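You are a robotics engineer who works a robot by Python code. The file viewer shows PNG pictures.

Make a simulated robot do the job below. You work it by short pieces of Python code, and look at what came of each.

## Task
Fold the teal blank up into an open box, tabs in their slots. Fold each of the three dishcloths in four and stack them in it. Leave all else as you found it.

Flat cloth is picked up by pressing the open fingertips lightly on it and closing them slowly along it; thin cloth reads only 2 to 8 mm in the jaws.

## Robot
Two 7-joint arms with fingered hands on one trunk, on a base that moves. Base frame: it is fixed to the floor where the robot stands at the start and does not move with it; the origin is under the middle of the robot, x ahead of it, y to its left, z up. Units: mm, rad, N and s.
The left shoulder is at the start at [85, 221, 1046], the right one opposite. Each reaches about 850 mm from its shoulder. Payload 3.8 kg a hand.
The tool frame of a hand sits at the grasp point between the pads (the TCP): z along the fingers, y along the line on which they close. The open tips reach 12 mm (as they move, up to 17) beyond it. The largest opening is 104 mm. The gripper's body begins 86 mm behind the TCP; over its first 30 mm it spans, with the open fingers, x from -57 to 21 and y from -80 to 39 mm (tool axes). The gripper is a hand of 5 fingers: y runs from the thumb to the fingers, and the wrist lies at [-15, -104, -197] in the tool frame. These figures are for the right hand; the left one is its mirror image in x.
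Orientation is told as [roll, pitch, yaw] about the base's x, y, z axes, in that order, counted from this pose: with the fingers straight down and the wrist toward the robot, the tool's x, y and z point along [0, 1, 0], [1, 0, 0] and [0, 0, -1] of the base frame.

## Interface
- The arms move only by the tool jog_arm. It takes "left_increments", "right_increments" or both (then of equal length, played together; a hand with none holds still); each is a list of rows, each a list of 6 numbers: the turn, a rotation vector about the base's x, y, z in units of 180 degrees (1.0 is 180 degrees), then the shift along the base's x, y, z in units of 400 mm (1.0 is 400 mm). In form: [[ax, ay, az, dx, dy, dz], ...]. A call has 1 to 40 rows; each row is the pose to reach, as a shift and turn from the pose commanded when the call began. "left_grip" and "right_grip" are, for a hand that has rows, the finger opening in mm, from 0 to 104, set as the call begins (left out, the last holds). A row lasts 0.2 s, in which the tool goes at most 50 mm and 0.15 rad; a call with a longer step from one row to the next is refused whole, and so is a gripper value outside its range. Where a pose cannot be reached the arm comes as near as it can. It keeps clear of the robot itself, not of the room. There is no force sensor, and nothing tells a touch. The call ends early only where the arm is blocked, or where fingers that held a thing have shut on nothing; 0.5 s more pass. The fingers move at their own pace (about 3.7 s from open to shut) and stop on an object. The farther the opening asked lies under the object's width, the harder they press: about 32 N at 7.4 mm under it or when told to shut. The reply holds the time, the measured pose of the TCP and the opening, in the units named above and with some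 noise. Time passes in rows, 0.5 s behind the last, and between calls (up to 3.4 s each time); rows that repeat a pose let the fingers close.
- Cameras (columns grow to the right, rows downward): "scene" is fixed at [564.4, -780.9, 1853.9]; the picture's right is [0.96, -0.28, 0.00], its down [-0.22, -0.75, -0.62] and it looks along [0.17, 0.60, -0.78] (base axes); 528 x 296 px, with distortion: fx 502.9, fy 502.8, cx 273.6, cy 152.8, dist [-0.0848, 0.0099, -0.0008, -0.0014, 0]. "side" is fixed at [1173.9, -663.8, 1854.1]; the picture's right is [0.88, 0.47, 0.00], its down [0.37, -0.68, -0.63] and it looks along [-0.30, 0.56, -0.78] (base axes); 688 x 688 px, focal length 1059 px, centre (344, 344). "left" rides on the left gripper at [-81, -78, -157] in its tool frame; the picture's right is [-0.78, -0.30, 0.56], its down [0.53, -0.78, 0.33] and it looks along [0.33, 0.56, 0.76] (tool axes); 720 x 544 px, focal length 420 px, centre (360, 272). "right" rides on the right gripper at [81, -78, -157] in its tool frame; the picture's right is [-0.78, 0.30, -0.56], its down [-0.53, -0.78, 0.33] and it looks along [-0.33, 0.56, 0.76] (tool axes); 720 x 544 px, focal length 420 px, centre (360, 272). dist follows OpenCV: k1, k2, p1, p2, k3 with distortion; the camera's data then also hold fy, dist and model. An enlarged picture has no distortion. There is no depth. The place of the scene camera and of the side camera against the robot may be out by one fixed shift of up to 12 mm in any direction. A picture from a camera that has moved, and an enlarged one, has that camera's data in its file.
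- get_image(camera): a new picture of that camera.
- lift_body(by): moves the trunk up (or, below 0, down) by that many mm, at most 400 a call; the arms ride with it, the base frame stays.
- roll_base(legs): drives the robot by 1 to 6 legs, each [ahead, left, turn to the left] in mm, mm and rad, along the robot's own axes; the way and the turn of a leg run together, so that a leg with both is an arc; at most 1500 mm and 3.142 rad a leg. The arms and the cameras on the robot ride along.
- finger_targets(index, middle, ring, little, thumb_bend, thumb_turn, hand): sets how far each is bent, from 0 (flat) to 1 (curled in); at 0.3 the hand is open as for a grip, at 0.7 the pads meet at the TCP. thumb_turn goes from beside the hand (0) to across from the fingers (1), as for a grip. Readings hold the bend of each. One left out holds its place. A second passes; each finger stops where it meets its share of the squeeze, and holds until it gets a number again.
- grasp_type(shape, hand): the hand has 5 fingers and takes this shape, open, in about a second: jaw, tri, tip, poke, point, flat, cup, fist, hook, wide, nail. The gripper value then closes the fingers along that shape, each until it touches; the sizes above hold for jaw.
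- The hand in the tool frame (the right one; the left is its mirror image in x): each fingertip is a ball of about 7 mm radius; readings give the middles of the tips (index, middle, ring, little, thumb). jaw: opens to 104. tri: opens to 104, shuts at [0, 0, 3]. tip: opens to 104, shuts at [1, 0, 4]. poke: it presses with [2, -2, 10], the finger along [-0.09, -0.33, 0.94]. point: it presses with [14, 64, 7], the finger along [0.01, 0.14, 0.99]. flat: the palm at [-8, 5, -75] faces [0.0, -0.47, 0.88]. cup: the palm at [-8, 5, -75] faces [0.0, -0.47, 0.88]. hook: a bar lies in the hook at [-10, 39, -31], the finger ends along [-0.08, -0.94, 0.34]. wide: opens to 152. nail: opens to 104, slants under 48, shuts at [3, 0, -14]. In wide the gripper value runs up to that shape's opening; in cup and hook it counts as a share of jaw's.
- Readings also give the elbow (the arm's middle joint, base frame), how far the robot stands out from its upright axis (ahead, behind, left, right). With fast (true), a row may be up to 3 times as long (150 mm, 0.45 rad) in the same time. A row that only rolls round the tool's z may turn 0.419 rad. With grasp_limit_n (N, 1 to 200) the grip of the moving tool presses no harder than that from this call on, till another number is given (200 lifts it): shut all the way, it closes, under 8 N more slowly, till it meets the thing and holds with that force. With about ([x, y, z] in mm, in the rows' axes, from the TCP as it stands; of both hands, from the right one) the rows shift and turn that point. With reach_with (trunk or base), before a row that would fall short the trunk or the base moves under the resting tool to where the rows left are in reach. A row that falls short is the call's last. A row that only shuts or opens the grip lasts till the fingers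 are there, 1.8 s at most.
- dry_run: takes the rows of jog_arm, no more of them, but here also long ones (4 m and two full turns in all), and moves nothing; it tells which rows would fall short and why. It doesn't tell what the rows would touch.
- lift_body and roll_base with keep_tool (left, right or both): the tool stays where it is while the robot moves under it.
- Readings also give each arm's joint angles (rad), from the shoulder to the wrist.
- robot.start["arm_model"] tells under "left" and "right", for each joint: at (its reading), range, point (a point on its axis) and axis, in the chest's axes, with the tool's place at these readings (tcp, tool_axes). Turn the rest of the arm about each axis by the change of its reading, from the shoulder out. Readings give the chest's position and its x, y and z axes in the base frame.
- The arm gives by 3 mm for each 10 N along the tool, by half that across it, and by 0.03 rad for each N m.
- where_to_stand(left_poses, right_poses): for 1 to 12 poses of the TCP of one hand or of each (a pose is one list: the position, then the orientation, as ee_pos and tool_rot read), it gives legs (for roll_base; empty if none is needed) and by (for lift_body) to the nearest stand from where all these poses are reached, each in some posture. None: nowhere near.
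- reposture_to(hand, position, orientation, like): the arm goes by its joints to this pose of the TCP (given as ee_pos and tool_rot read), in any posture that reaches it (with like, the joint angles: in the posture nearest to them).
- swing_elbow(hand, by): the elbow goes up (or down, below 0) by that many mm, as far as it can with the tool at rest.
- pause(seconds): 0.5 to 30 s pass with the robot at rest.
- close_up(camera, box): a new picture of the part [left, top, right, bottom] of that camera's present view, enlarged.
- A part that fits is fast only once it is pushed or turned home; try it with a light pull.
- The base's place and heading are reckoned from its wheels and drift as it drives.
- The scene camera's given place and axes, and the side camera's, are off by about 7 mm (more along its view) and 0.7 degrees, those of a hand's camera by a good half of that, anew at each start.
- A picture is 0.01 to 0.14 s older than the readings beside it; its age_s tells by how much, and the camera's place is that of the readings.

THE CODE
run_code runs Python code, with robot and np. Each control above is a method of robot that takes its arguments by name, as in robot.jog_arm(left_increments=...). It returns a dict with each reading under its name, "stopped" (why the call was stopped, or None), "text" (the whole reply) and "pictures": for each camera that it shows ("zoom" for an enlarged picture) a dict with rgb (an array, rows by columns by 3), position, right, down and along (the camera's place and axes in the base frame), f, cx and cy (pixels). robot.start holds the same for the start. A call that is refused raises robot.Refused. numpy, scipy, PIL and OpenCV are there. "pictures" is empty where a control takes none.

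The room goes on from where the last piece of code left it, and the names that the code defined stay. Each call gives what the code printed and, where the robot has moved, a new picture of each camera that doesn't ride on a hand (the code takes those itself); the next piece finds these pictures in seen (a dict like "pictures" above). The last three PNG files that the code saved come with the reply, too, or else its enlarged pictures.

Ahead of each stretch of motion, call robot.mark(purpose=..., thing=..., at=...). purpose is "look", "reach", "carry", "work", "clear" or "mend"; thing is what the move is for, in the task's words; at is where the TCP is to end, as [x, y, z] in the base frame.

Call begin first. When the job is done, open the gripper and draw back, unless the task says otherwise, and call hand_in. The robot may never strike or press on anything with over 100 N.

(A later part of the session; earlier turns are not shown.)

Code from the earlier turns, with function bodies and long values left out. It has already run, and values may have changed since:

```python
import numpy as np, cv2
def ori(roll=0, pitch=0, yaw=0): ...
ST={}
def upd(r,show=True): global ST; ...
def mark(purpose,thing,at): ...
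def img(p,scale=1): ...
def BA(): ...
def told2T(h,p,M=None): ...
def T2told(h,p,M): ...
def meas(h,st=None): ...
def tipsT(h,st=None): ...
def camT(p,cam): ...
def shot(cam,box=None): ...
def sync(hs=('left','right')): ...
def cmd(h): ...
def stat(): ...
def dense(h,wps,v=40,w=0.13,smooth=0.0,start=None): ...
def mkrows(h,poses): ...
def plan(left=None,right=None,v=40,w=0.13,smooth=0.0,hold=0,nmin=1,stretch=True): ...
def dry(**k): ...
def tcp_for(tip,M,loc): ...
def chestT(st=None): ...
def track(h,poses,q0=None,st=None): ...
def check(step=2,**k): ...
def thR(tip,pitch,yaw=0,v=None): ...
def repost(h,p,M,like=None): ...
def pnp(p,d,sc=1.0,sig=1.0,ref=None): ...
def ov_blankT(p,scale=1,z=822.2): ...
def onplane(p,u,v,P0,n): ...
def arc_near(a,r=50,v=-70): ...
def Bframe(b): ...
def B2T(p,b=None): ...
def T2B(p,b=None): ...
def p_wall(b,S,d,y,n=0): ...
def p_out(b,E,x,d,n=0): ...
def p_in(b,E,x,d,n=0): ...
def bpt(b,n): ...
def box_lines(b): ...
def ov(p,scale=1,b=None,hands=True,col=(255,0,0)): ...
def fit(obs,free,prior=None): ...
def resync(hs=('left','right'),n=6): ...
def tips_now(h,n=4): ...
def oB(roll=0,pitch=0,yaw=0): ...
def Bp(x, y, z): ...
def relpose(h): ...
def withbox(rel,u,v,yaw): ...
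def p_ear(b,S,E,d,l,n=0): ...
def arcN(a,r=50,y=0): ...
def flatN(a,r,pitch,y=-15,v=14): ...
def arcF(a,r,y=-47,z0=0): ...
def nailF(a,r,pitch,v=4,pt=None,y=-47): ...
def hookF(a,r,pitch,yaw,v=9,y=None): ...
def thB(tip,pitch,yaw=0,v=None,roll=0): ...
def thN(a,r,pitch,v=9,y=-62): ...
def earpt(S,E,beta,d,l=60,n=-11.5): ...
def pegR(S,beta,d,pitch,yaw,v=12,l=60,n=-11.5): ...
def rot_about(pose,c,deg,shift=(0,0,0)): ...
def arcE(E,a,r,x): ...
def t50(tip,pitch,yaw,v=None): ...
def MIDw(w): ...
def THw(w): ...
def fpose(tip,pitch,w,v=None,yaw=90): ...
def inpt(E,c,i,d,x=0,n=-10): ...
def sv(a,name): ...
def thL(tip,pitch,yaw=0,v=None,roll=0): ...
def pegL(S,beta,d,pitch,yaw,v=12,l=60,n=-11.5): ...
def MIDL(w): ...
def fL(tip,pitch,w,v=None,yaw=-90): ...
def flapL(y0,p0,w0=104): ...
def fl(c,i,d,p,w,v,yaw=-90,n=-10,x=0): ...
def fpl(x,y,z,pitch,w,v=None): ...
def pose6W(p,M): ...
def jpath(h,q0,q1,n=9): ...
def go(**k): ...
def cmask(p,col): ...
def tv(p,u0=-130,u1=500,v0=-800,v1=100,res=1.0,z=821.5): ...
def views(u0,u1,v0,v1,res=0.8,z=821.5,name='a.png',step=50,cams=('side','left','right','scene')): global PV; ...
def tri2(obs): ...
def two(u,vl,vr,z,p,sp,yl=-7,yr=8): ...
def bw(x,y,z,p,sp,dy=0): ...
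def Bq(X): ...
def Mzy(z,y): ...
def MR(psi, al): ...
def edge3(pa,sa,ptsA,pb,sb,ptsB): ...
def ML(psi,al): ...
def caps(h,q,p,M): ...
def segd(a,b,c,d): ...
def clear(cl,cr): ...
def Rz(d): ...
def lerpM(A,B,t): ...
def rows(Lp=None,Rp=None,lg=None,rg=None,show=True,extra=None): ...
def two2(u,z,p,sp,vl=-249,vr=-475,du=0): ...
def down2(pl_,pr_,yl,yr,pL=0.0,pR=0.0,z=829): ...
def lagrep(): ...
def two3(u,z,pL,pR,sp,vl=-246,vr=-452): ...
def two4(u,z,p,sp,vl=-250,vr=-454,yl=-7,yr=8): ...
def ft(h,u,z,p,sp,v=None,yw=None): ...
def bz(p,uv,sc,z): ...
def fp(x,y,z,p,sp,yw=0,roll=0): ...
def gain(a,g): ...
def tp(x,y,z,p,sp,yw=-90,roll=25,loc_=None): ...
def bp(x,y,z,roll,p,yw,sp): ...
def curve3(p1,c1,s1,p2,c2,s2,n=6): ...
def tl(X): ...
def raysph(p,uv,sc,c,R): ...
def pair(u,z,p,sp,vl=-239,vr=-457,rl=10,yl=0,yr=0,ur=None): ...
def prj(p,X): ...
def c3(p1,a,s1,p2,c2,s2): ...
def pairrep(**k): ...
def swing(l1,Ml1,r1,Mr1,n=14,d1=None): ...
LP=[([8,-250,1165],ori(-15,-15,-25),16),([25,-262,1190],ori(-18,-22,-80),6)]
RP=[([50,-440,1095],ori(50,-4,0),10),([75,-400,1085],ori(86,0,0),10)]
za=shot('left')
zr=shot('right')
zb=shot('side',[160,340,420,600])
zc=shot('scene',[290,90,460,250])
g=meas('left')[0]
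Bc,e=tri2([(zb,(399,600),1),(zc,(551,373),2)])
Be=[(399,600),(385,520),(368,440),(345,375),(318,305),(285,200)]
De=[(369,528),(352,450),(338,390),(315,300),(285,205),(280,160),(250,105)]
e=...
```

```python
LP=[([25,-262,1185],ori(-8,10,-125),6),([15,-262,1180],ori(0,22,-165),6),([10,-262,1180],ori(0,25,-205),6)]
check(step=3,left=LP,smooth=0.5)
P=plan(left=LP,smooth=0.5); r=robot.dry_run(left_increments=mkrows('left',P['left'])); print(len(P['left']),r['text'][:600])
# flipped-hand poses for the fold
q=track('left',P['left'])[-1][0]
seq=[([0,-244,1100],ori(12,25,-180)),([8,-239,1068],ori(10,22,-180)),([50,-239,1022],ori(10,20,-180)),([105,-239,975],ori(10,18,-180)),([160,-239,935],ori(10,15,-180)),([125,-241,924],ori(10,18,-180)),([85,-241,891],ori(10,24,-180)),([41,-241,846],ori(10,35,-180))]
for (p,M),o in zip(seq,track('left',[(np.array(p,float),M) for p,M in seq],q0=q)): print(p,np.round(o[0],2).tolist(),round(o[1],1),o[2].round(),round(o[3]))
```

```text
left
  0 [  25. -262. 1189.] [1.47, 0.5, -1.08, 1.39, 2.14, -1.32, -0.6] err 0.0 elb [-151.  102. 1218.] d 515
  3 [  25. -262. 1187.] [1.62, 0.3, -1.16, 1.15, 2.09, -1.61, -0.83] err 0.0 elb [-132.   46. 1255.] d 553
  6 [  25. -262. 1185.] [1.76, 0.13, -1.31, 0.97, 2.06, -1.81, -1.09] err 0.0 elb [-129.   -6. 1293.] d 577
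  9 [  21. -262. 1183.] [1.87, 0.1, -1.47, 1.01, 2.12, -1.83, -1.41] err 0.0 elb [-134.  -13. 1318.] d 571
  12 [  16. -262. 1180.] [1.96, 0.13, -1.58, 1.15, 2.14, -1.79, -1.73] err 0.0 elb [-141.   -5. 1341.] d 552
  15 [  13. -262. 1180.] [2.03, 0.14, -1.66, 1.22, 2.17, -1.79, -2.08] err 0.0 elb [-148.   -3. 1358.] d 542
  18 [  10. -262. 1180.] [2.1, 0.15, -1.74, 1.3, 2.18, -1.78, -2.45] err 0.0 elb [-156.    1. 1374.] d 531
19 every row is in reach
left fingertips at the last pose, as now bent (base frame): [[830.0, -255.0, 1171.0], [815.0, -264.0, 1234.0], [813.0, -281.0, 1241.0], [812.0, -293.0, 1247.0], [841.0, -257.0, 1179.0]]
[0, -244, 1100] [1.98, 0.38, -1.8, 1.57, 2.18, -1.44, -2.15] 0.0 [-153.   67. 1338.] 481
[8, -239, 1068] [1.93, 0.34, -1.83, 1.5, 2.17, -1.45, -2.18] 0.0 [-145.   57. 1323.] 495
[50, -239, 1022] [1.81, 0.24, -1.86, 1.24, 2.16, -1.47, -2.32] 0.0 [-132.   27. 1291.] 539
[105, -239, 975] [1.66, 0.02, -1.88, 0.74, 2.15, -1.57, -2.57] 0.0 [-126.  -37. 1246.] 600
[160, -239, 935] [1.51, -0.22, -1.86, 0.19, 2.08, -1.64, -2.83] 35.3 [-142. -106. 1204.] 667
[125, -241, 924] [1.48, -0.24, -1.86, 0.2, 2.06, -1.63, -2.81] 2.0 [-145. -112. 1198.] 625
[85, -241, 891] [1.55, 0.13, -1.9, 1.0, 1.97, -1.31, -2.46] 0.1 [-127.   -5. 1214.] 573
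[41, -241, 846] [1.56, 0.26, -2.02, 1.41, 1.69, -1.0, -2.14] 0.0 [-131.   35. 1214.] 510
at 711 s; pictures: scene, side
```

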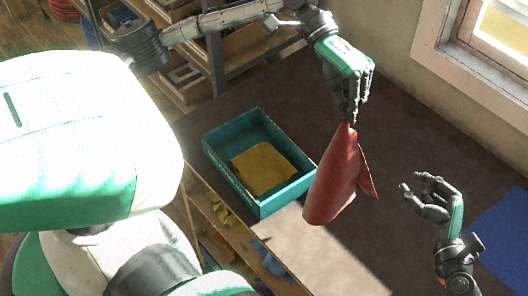

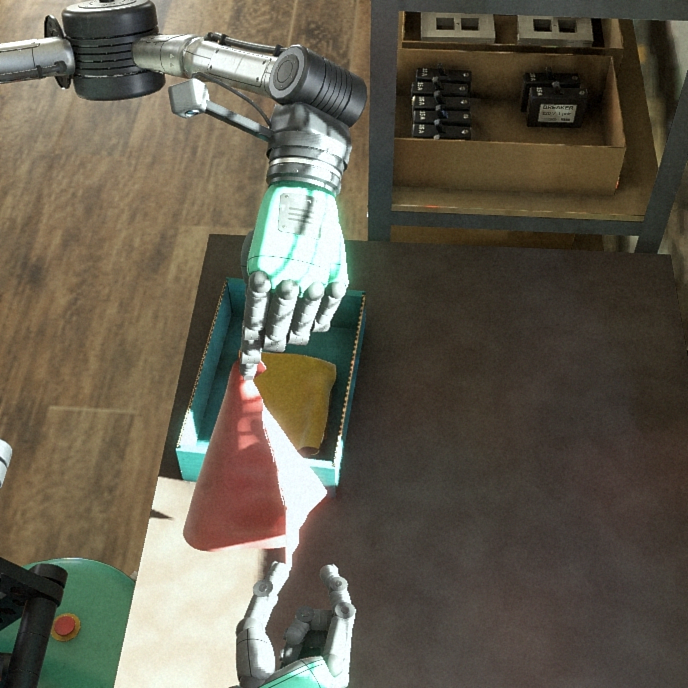

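```python
mark('mend','red dishcloth second corner',[45,-300,965])
LP=[([25,-262,1188],ori(-8,10,-125),6),([20,-262,1188],ori(0,24,-178),6)]; RP=[([50,-420,1010],ori(86,0,0),6)]
go(left=LP,right=RP,smooth=0.5,nmin=17)
```

```text
left T [  19.9 -262.1 1188.8] [   0.    23.9 -178.2] lag [-0.1 -0.1  0.8] [-0.   0.1 -0.2] w 0.0 tip [0.62, 1.0, 1.0, 1.0, 0.7, 1.0] q [1.94, 0.12, -1.52, 1.18, 2.05, -1.87, -1.97] elb [-137.  -15. 1338.]
right T [  50.  -420.6 1010. ] [86.1  0.1  0. ] lag [-0.  -0.6  0. ] [0.1 0.1 0. ] w 24.8 tip [0.6, 0.93, 0.95, 0.96, 0.61, 1.0] q [0.11, 0.28, 0.25, 1.67, 1.67, -1.15, 0.23] elb [-367. -552.  968.]
t 714.7 base T [-438.6 -242. ] 0.4 chest [-453.7 -244.2 1246.6] bow 3.0 [-317.0, 139.0]
at 715 s; pictures: scene, side
```

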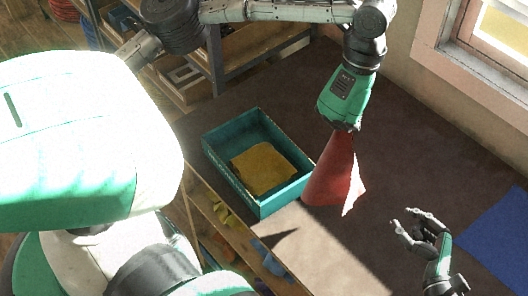

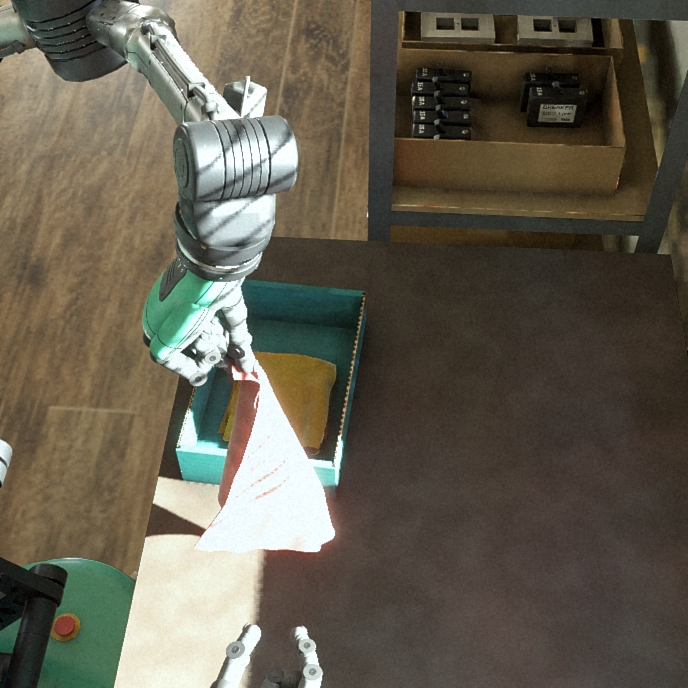

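```python
za=shot('left'); zr=shot('right'); zb=shot('side',[140,340,420,620]); zc=shot('scene',[280,90,450,250])
sv(gain(np.hstack([img(za,1.2),img(zr,1.2)]),1.0),'a.png'); sv(gain(img(zb),0.9),'b.png'); sv(gain(img(zc,2),1.1),'c.png')
```

```text
at 716 s; pictures: a.png, b.png, c.png
```

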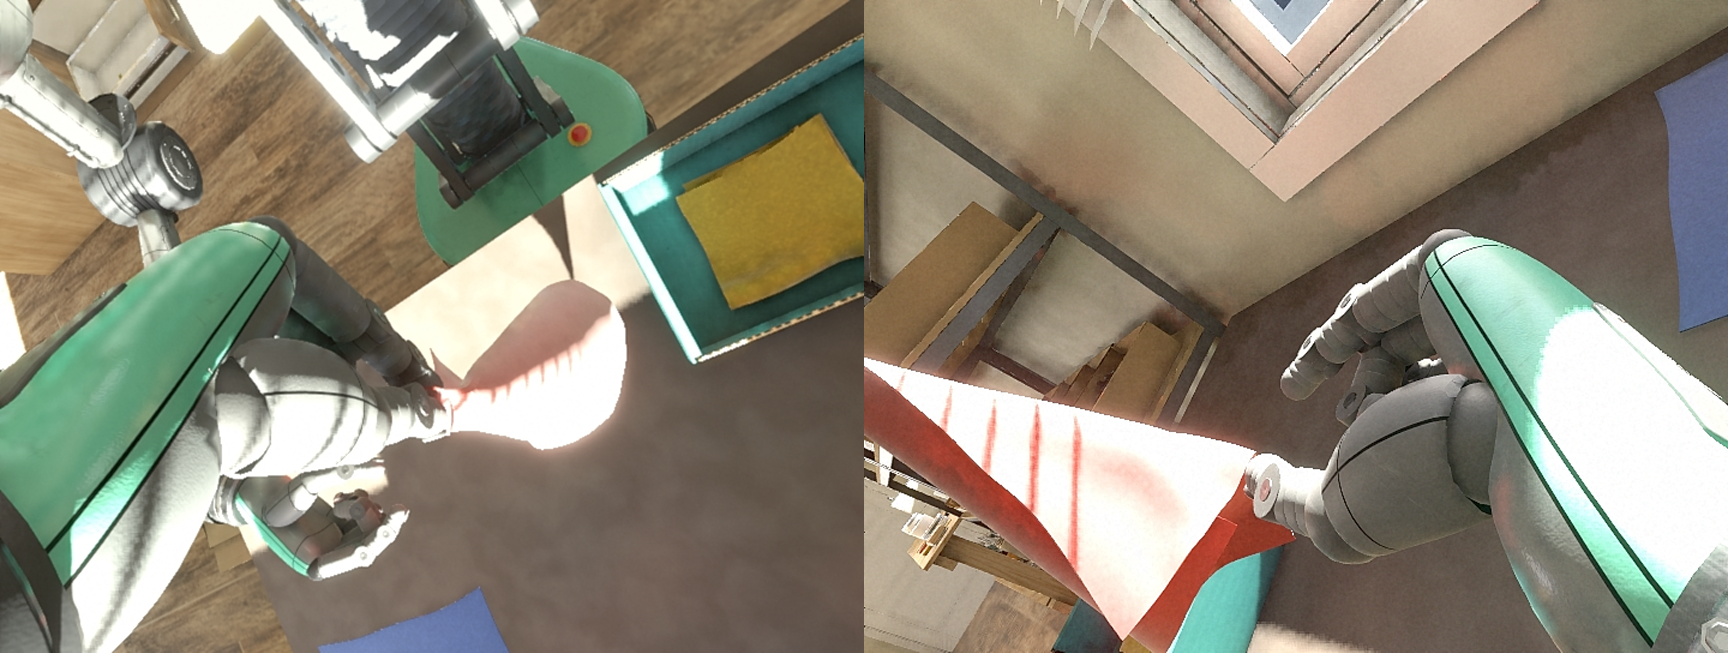

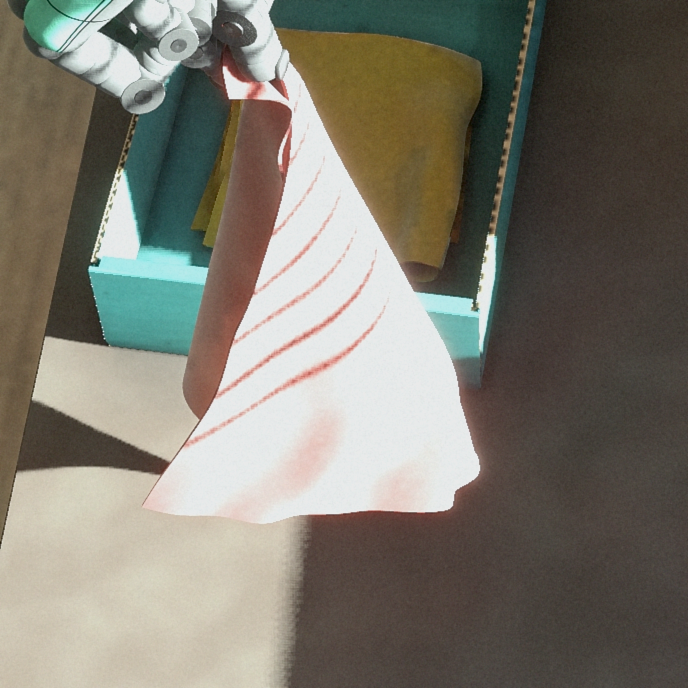

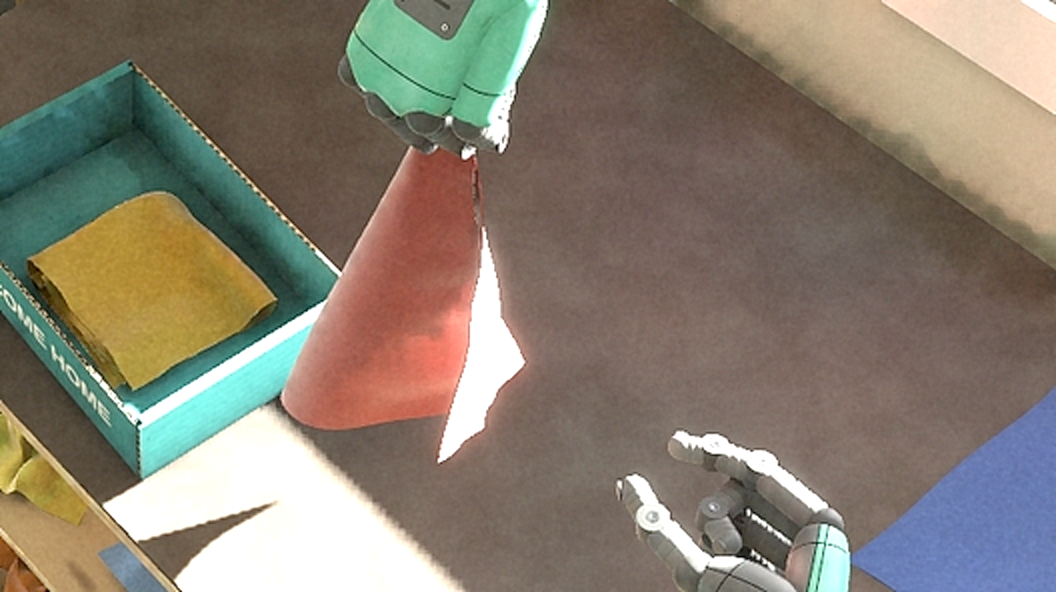

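```python
g=meas('left')[0]
zr2=shot('right',[200,340,420,544]); sv(gain(img(zr2,1.4),1.1),'a.png')
for R_ in (232,238,244): print(R_,raysph(zr,(1233-864,521),1.2,g,R_))
print('C',raysph(zr,(1295-864,541),1.2,g,332))
print('B',tri2([(zb,(143,508),1),(zc,(440,463),2),(zr,(1131-864,640),1.2)]))
for a in [(1170,590),(1195,550),(1230,495),(1255,455)]:
    print(c3(zr,(a[0]-864,a[1]),1.2,zb,[(143,508),(265,522),(350,510),(452,510),(456,490),(480,468)],1))
```

```text
232 [array([  11., -415., 1015.]), array([  32., -328.,  967.])]
238 [array([   7., -435., 1026.]), array([  36., -309.,  956.])]
244 [array([   3., -450., 1034.]), array([  40., -294.,  948.])]
C [array([ -27., -581., 1108.]), array([  61., -238.,  860.])]
B (array([ -28.7, -331.9,  996.3]), [1.7, 2.1, 2.3])
(array([  -7.6, -324.7,  983.2]), [0.1, 0.1])
(array([  12.7, -323.3,  978.2]), [0.2, 0.2])
(array([  47.8, -308.6,  963.7]), [0.1, 0.1])
(array([  82.2, -291.1,  948.1]), [0.0, 0.0])
at 719 s; pictures: a.png
```

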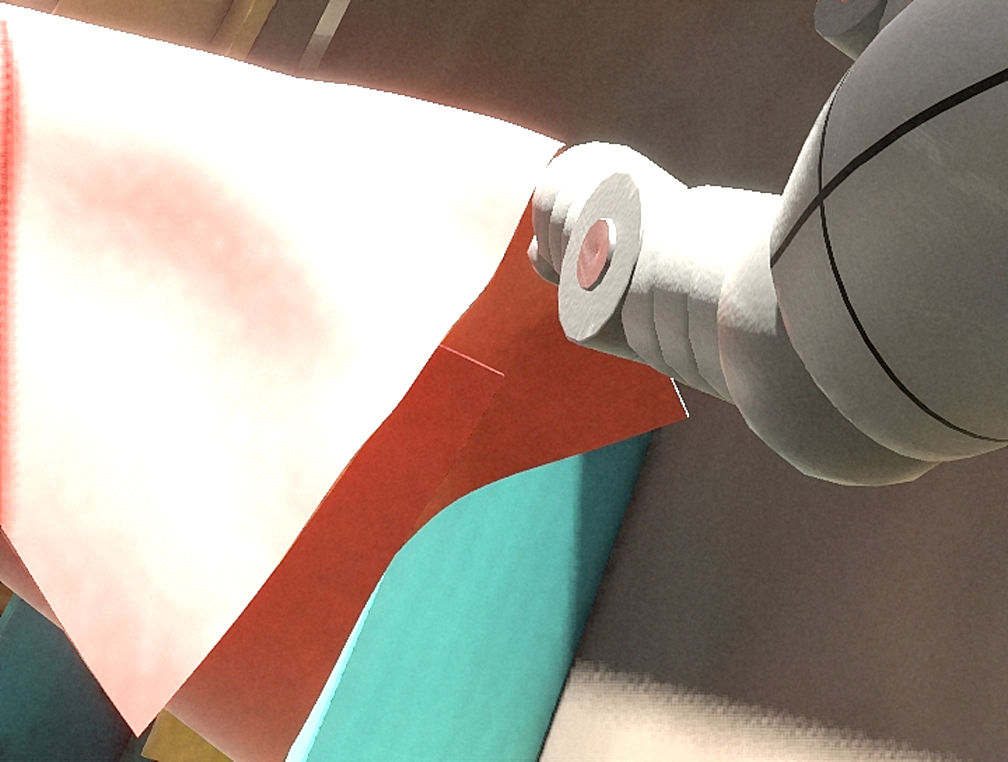

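```python
mark('mend','red dishcloth second corner',[37,-295,1035])
r=robot.lift_body(by=70); upd(r,True); sync()
dz=meas('left')[0][2]-g[2]; print(dz)
Dg=np.array([37,-305,953+dz]); Mg=ori(114,0,0); zt=Mg[:,2]
pre=Dg+np.array([0,12,10])-62*zt
check(step=2,right=[(pre,Mg,20),(pre+55*zt,Mg,15)])
```

```text
left T [  20.5 -261.4 1258. ] [  -0.3   24.  -178.2] lag [ 0.5  0.6 70. ] [ 0.3  0.  -0.1] w 0.0 tip [0.62, 1.0, 1.0, 1.0, 0.7, 1.0] q [1.74, 0.07, -1.27, 1.12, 1.8, -2.01, -1.96] elb [-138.  -30. 1370.]
right T [  49.9 -420.1 1079.3] [86.1  0.1  0. ] lag [-0.1 -0.1 69.3] [0.1 0.1 0. ] w 24.8 tip [0.6, 0.93, 0.95, 0.96, 0.61, 1.0] q [0.11, 0.29, 0.22, 1.62, 1.68, -1.14, 0.21] elb [-368. -553. 1043.]
t 720.4 base T [-438.6 -242. ] 0.4 chest [-464.9 -244.3 1317.8] bow 0.8 [-387.0, 69.0]
69.20000000000005
right
  0 [  47. -407. 1065.] [0.08, 0.21, 0.23, 1.57, 1.73, -1.14, 0.14] err 0.0 elb [-377. -527. 1036.] d 481
  2 [  42. -380. 1038.] [0.08, 0.08, 0.24, 1.43, 1.84, -1.17, -0.0] err 0.0 elb [-378. -490. 1030.] d 507
  4 [  38. -353. 1010.] [0.11, -0.03, 0.26, 1.23, 1.95, -1.24, -0.15] err 0.0 elb [-369. -457. 1030.] d 540
  6 [  37. -326. 1017.] [0.1, -0.08, 0.24, 1.27, 1.94, -1.2, -0.15] err 0.0 elb [-374. -442. 1029.] d 534
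  8 [  37. -299. 1029.] [0.07, -0.12, 0.19, 1.33, 1.91, -1.15, -0.13] err 0.0 elb [-380. -430. 1029.] d 524
at 720 s; pictures: scene, side
```

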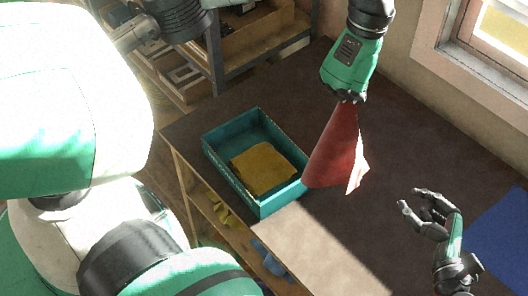

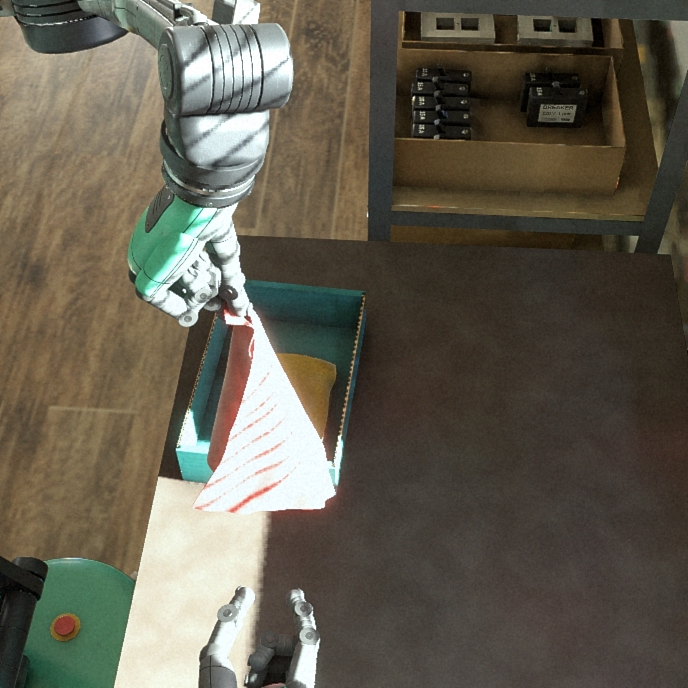

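```python
zr0=shot('right',[200,340,420,544])
go(right=[(pre,Mg,20)])
zr1=shot('right',[170,280,420,500]); zc=shot('scene',[315,140,405,225])
sv(np.hstack([gain(img(zr0,1.1),1.2),gain(img(zr1,1.1),1.2)]),'a.png'); sv(gain(img(zc,2),1.1),'c.png')
```

```text
left T [  20.4 -261.4 1259.2] [  -0.3   24.1 -178.2] lag [-0.1 -0.   1.2] [ 0.  -0.1  0. ] w 0.0 tip [0.62, 1.0, 1.0, 1.0, 0.7, 1.0] q [1.74, 0.07, -1.27, 1.12, 1.8, -2.01, -1.96] elb [-138.  -29. 1371.]
right T [  37.1 -349.6 1008.5] [113.9  -0.3   0. ] lag [0.1 0.1 1.5] [-0.1 -0.3  0. ] w 24.8 tip [0.6, 0.93, 0.95, 0.96, 0.61, 1.0] q [0.1, 0.14, 0.02, 1.21, 2.26, -1.11, -0.25] elb [-369. -507. 1032.]
t 722.9 base T [-438.6 -242. ] 0.4 chest [-464.9 -244.1 1317.4] bow 0.8 [-387.0, 69.0]
at 723 s; pictures: scene, side, a.png, c.png
```

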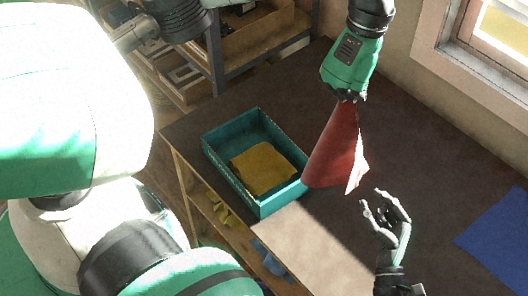

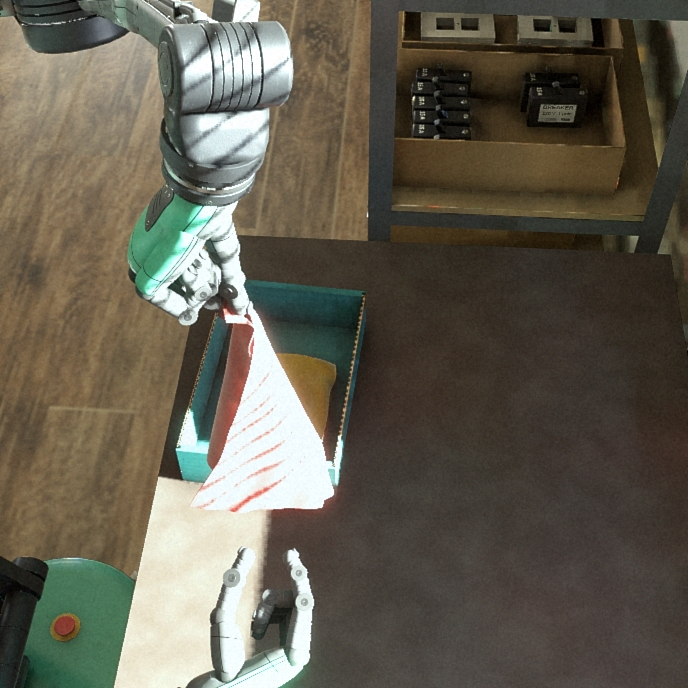

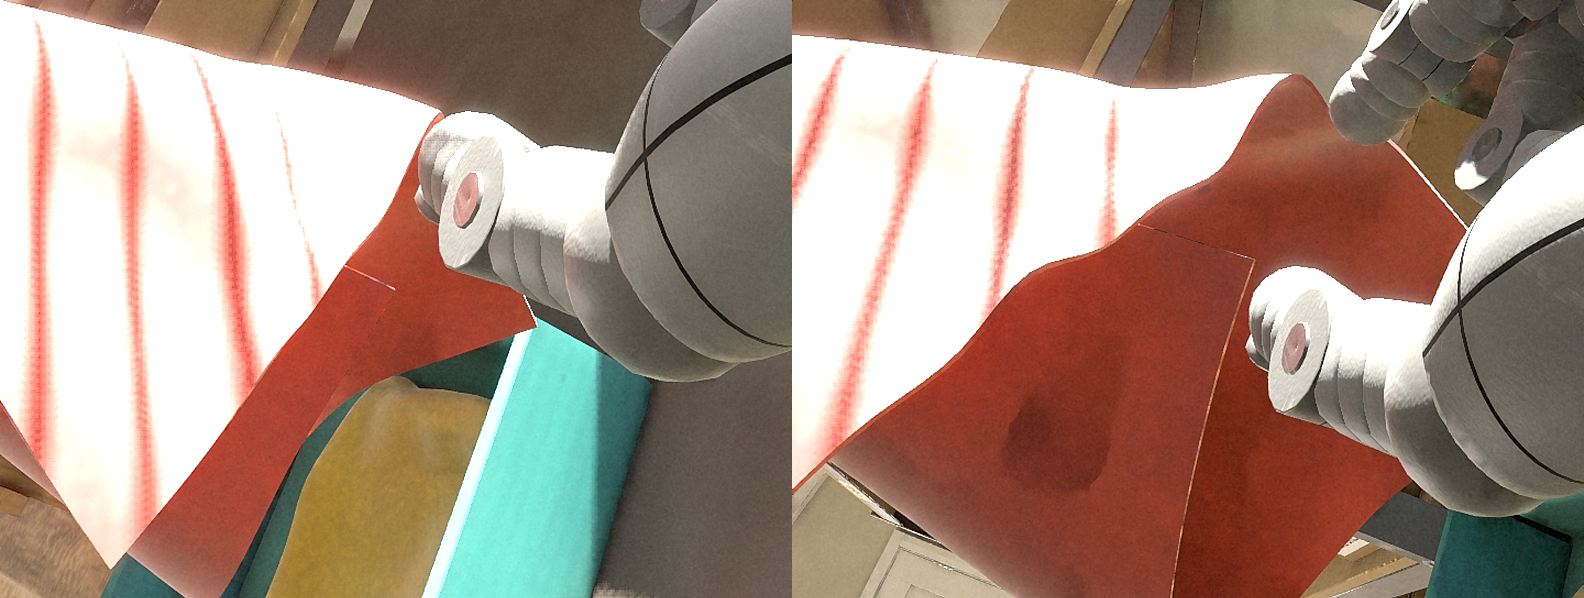

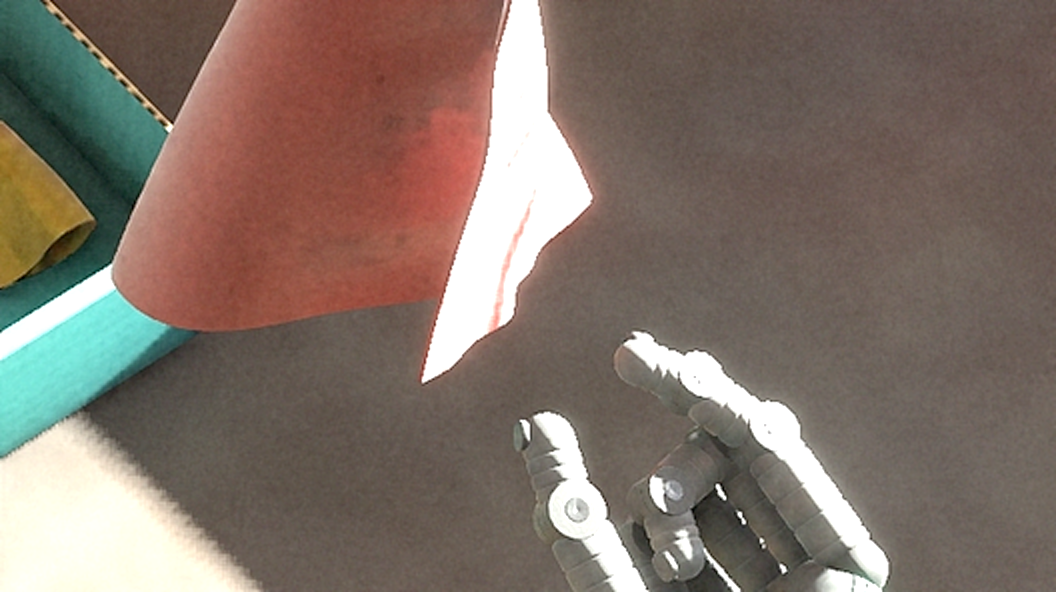

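```python
g=meas('left')[0]
Dc,e=tri2([(zr0,(395,289),1.1),(zr1,(1254-792,260),1.1)]); print('D',Dc,e,np.linalg.norm(Dc-g))
print('scene line',c3(zr1,(1254-792,260),1.1,zc,[(300,320),(440,298),(560,280)],2))
for a in [(1240,310),(1215,390),(1190,490)]:
    print('low',c3(zr1,(a[0]-792,a[1]),1.1,zc,[(200,331),(300,320),(440,298),(560,280)],2))
print('up',c3(zr0,(346,266),1.1,zr1,[(462,260),(348,226),(234,192)],1.1))
for a in [(1030,275),(1110,245),(1150,212),(1225,168),(1295,76)]:
    print('rim',c3(zr1,(a[0]-792,a[1]),1.1,zr0,[(115,568),(200,455),(290,335),(346,266),(385,215),(420,140),(443,113)],1.1))
```

```text
D [  36.4 -302.6 1019.3] [0.8, 0.8] 243.9392500931882
scene line (array([  37.6, -301.2, 1019.1]), [0.0, 0.0])
low (array([  29. , -295.2, 1018. ]), [0.2, 0.2])
low (array([  15.2, -286.3, 1016.9]), [0.2, 0.2])
low (array([  -1.3, -275.1, 1014.4]), [0.1, 0.1])
up (array([  34.2, -307.1, 1036. ]), [0.0, 0.0])
rim (array([  12.5, -327.7, 1052.6]), [0.1, 0.1])
rim (array([  24.9, -318. , 1044. ]), [0.1, 0.1])
rim (array([  33.8, -316.4, 1040.1]), [0.0, 0.0])
rim (array([  50.9, -307.1, 1031.2]), [0.0, 0.0])
rim (array([  77. , -304.8, 1025.5]), [0.0, 0.0])
at 723 s; pictures: none, as the robot has not moved
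```

```python
Mg=ori(116,0,28); zt=Mg[:,2]; con=np.array([26,-293.5,1031.5]); tg=con-4*zt
RP=[(tg-40*zt+np.array([0,0,-5]),Mg,12),(tg-16*zt+np.array([0,0,-4]),Mg,10),(tg,Mg,8)]
check(step=3,right=RP,smooth=0.4)
go(right=RP,smooth=0.4)
zr1=shot('right',[200,270,420,460]); zc=shot('scene',[315,140,405,225]); zb=shot('side',[170,440,350,600])
sv(gain(img(zr1,1.4),1.3),'a.png'); sv(gain(img(zc,2),1.1),'c.png'); sv(img(zb),'b.png')
```

```text
right
  0 [  39. -344. 1007.] [0.19, 0.17, -0.03, 1.09, 2.26, -1.22, -0.22] err 0.0 elb [-347. -508. 1039.] d 562
  3 [  44. -328. 1008.] [0.63, 0.16, -0.17, 0.44, 2.21, -1.64, -0.25] err 0.1 elb [-236. -499. 1097.] d 618
  6 [  33. -307. 1021.] [0.47, 0.16, -0.17, 0.74, 2.21, -1.52, -0.15] err 0.0 elb [-272. -500. 1071.] d 600
  8 [  28. -297. 1030.] [0.42, 0.16, -0.17, 0.86, 2.21, -1.47, -0.11] err 0.0 elb [-286. -499. 1063.] d 589
left T [  19.9 -261.4 1259. ] [  -0.3   24.1 -178.2] lag [-0.6 -0.1  1. ] [ 0.  -0.1  0. ] w 0.0 tip [0.62, 1.0, 1.0, 1.0, 0.7, 1.0] q [1.74, 0.07, -1.27, 1.12, 1.8, -2.01, -1.96] elb [-138.  -29. 1370.]
right T [  27.6 -296.9 1032.1] [115.8   0.   27.9] lag [-0.1 -0.2  2.4] [-0.2 -0.1 -0.1] w 24.8 tip [0.6, 0.93, 0.95, 0.96, 0.61, 1.0] q [0.42, 0.16, -0.16, 0.87, 2.2, -1.47, -0.09] elb [-283. -505. 1063.]
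t 725.1 base T [-438.7 -242.1] 0.4 chest [-465.2 -244.2 1317.3] bow 0.8 [-387.0, 69.0]
at 725 s; pictures: scene, side, a.png, c.png, b.png
```

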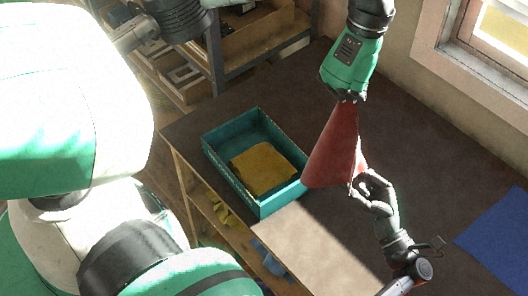

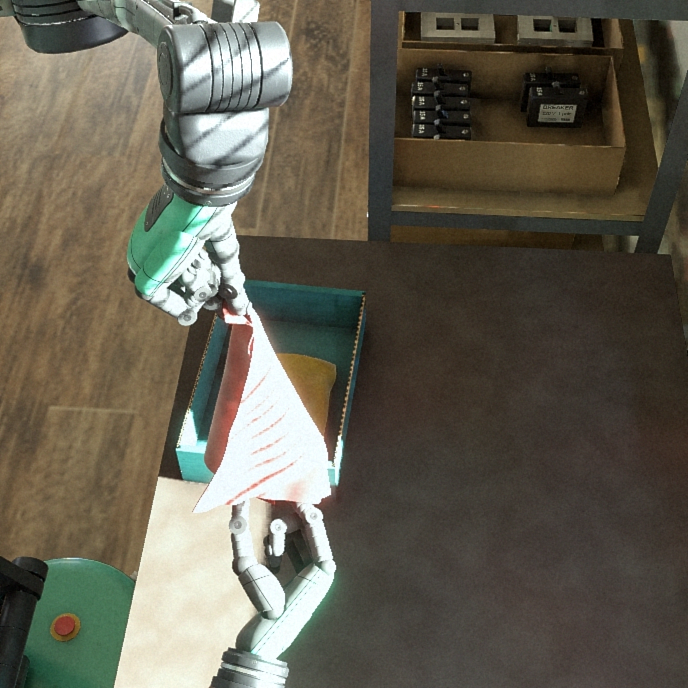

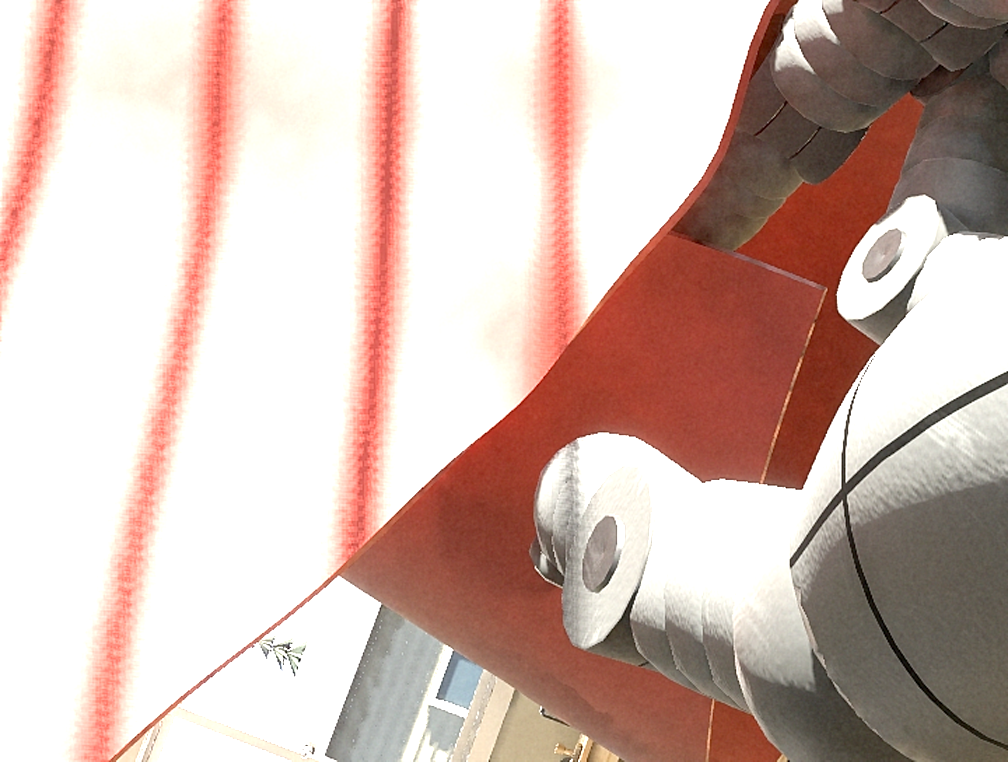

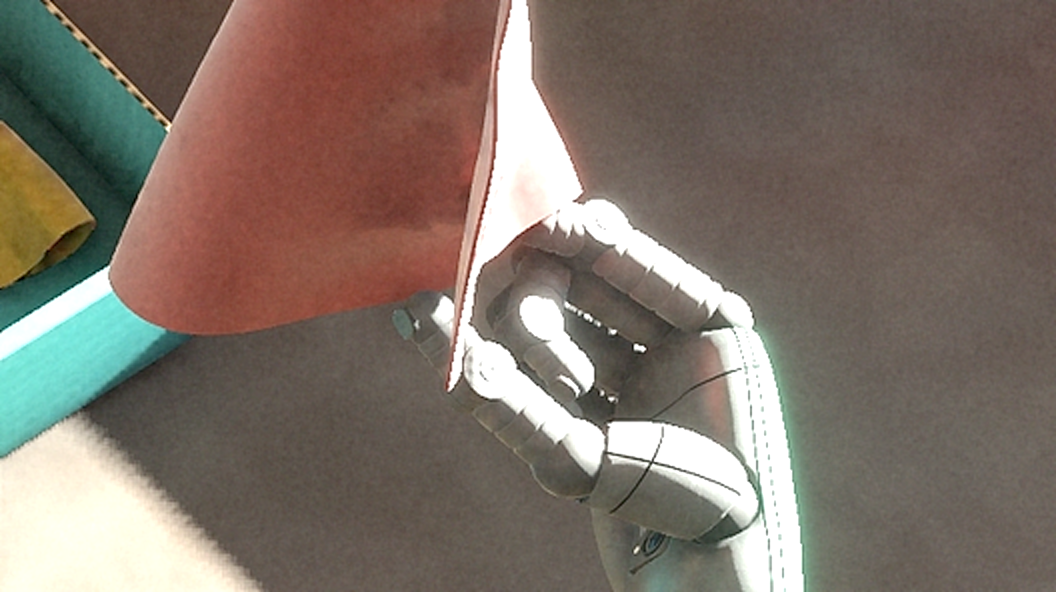

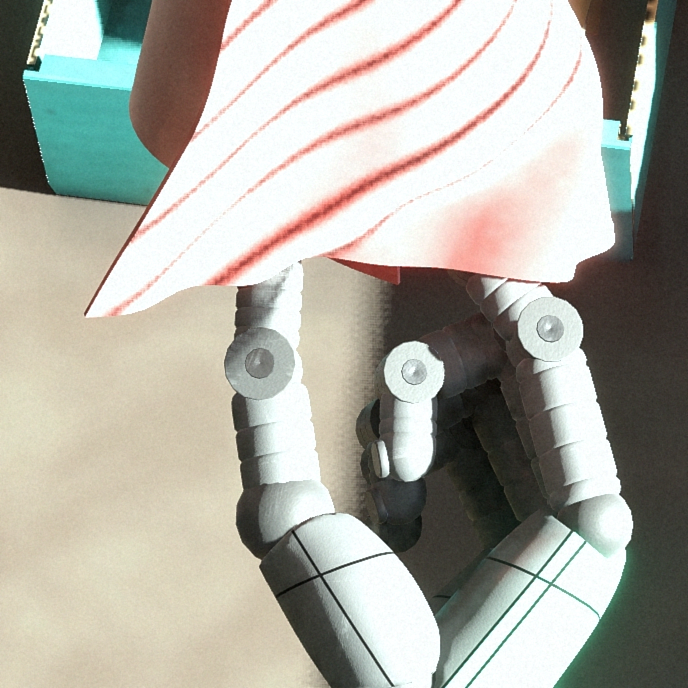

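```python
p,M=meas('right')
Dc,e=tri2([(zr1,(826,289),1.4),(zb,(399,281),1)]); print(Dc,e,((Dc-p)@M).round(1))
for a in [(795,380),(765,480),(712,700)]:
    X,e=c3(zr1,a,1.4,zc,[(200,335),(300,322),(420,294),(540,270)],2); print('low',X,((X-p)@M).round(1),e)
X,e=c3(zr1,(750,258),1.4,zb,[(399,281),(399,240)],1); print('up',X,((X-p)@M).round(1),e)
print(np.round(ST['right_fingertips'],1)[[0,4]])
```

```text
[  37.3 -293.4 1017.6] [0.6, 0.6] [-12.4  10.2  -7.7]
low [  25.9 -289.9 1017.2] [-16.4   1.8  -0.2] [0.1, 0.1]
low [  13.1 -282.8 1015.9] [-22.9  -6.2  10.2] [0.0, 0.0]
low [ -17.7 -263.4 1011. ] [-41.1 -24.3  36.5] [0.0, 0.0]
up [  37.5 -289.6 1026.6] [-5.7 12.2 -0.8] [0.5, 0.5]
[[  0.2  19.3   3.8]
 [ -0.2 -20.7   2.9]]
at 725 s; pictures: none, as the robot has not moved
```

```python
p,M=cmd('right'); Mg=ori(116,0,33); tg2=p+np.array([-8,8,-3])
go(right=[(tg2,Mg,7)])
zr1=shot('right',[200,270,420,460]); zc=shot('scene',[315,140,405,225]); zb=shot('side',[170,440,350,600])
sv(gain(img(zr1,1.4),1.3),'a.png'); sv(img(zb),'b.png')
```

```text
left T [  20.3 -261.4 1258.9] [  -0.3   24.1 -178.2] lag [-0.2 -0.   0.9] [ 0.  -0.1  0. ] w 0.0 tip [0.62, 1.0, 1.0, 1.0, 0.7, 1.0] q [1.74, 0.07, -1.27, 1.12, 1.8, -2.01, -1.96] elb [-138.  -29. 1370.]
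right T [  19.6 -289.2 1028.4] [116.1  -0.3  32.8] lag [-0.1 -0.5  1.7] [ 0.3 -0.2 -0.2] w 24.8 tip [0.6, 0.93, 0.95, 0.96, 0.61, 1.0] q [0.48, 0.14, -0.19, 0.77, 2.19, -1.55, -0.1] elb [-267. -500. 1071.]
t 726.5 base T [-438.6 -242. ] 0.4 chest [-465.  -244.3 1317.3] bow 0.8 [-387.0, 69.0]
at 727 s; pictures: scene, side, a.png, b.png
```

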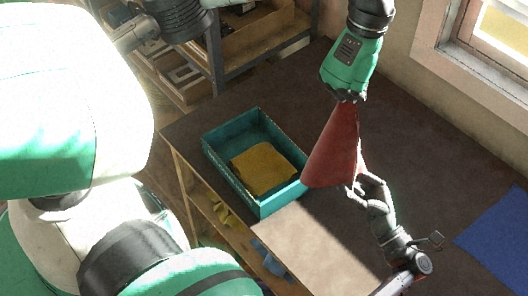

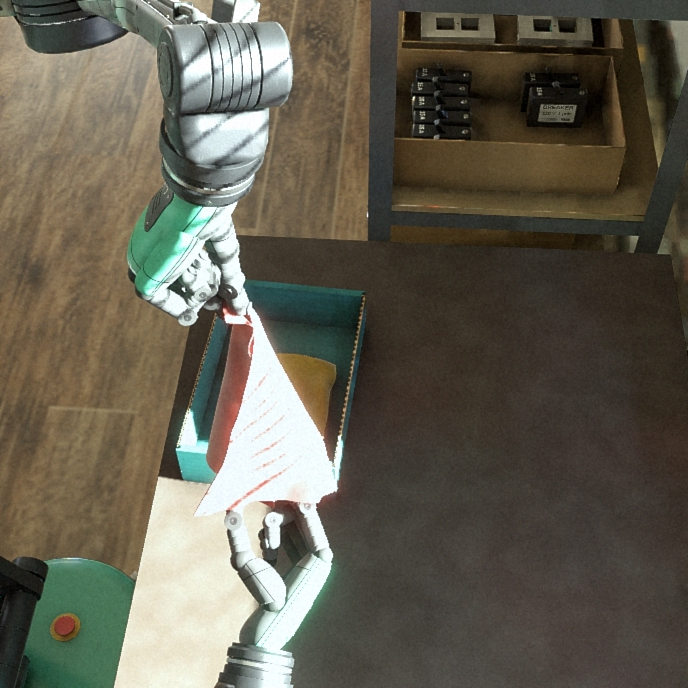

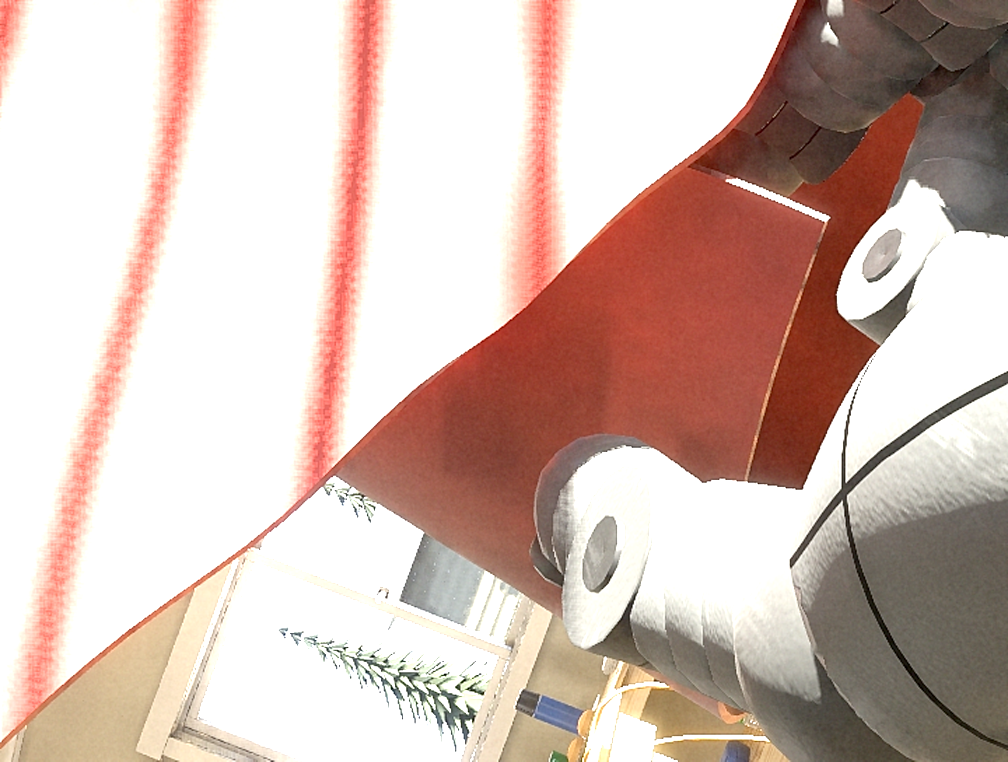

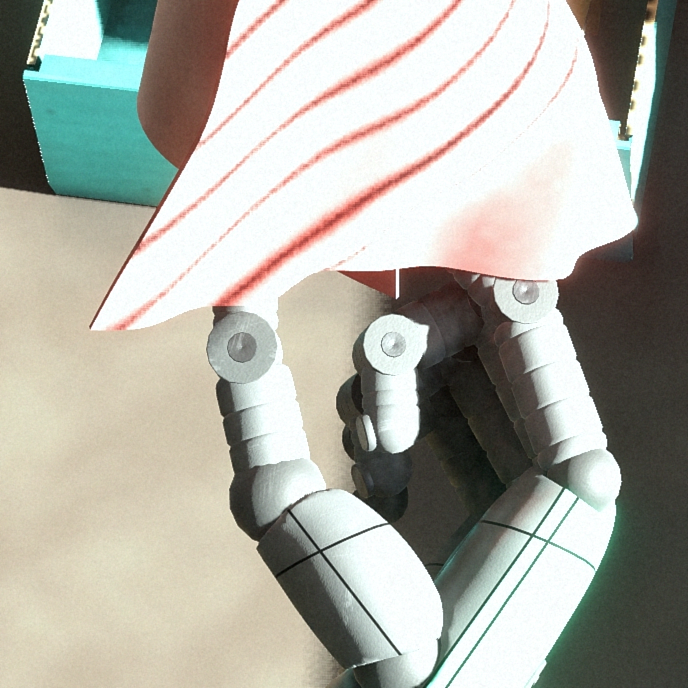

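```python
p,M=meas('right')
Dc,e=tri2([(zr1,(829,217),1.4),(zb,(398,298),1)]); Dt=(Dc-p)@M; print(Dc,e,Dt.round(1))
X,e=c3(zr1,(760,430),1.4,zc,[(200,335),(300,322),(420,294),(540,270)],2); el=((X-Dc)@M); el/=np.linalg.norm(el); print(el,e)
eu=np.array([-0.05,0.15,0.99])@M
ab=np.linalg.solve(np.array([[el[0],eu[0]],[el[2],eu[2]]]),np.array([0,4])-Dt[[0,2]]); print(ab)
if min(ab)>11:
    try: rows(Rp=[cmd('right')]*5,rg=0)
    except Exception as e: print(e)
    zr1=shot('right',[200,270,420,460]); sv(gain(img(zr1,1.4),1.3),'a.png'); print(np.round(ST['right_fingertips'],1)[[0,4]])
```

```text
[  37.6 -298.  1017.6] [0.5, 0.5] [ -2.2  10.3 -20.2]
[-0.5 -0.4  0.8] [0.0, 0.0]
[20.6 14.2]
left T [  20.3 -261.4 1258.9] [  -0.3   24.1 -178.2] lag [-0.2 -0.   0.9] [ 0.  -0.1  0. ] w 0.0 tip [0.62, 1.0, 1.0, 1.0, 0.7, 1.0] q [1.74, 0.07, -1.27, 1.12, 1.8, -2.01, -1.96] elb [-138.  -29. 1370.]
right T [  19.8 -289.  1028.3] [116.1  -0.4  32.8] lag [ 0.1 -0.4  1.6] [ 0.3 -0.3 -0.2] w 0.0 tip [0.66, 1.0, 1.0, 1.0, 0.7, 1.0] q [0.48, 0.14, -0.19, 0.77, 2.19, -1.55, -0.11] elb [-267. -499. 1071.]
t 730.7 base T [-438.6 -242. ] 0.4 chest [-465.  -244.1 1317.3] bow 0.8 [-387.0, 69.0]
[[ 1.2  7.4  4.2]
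 [ 0.4 -3.5  3.6]]
at 731 s; pictures: scene, side, a.png
```

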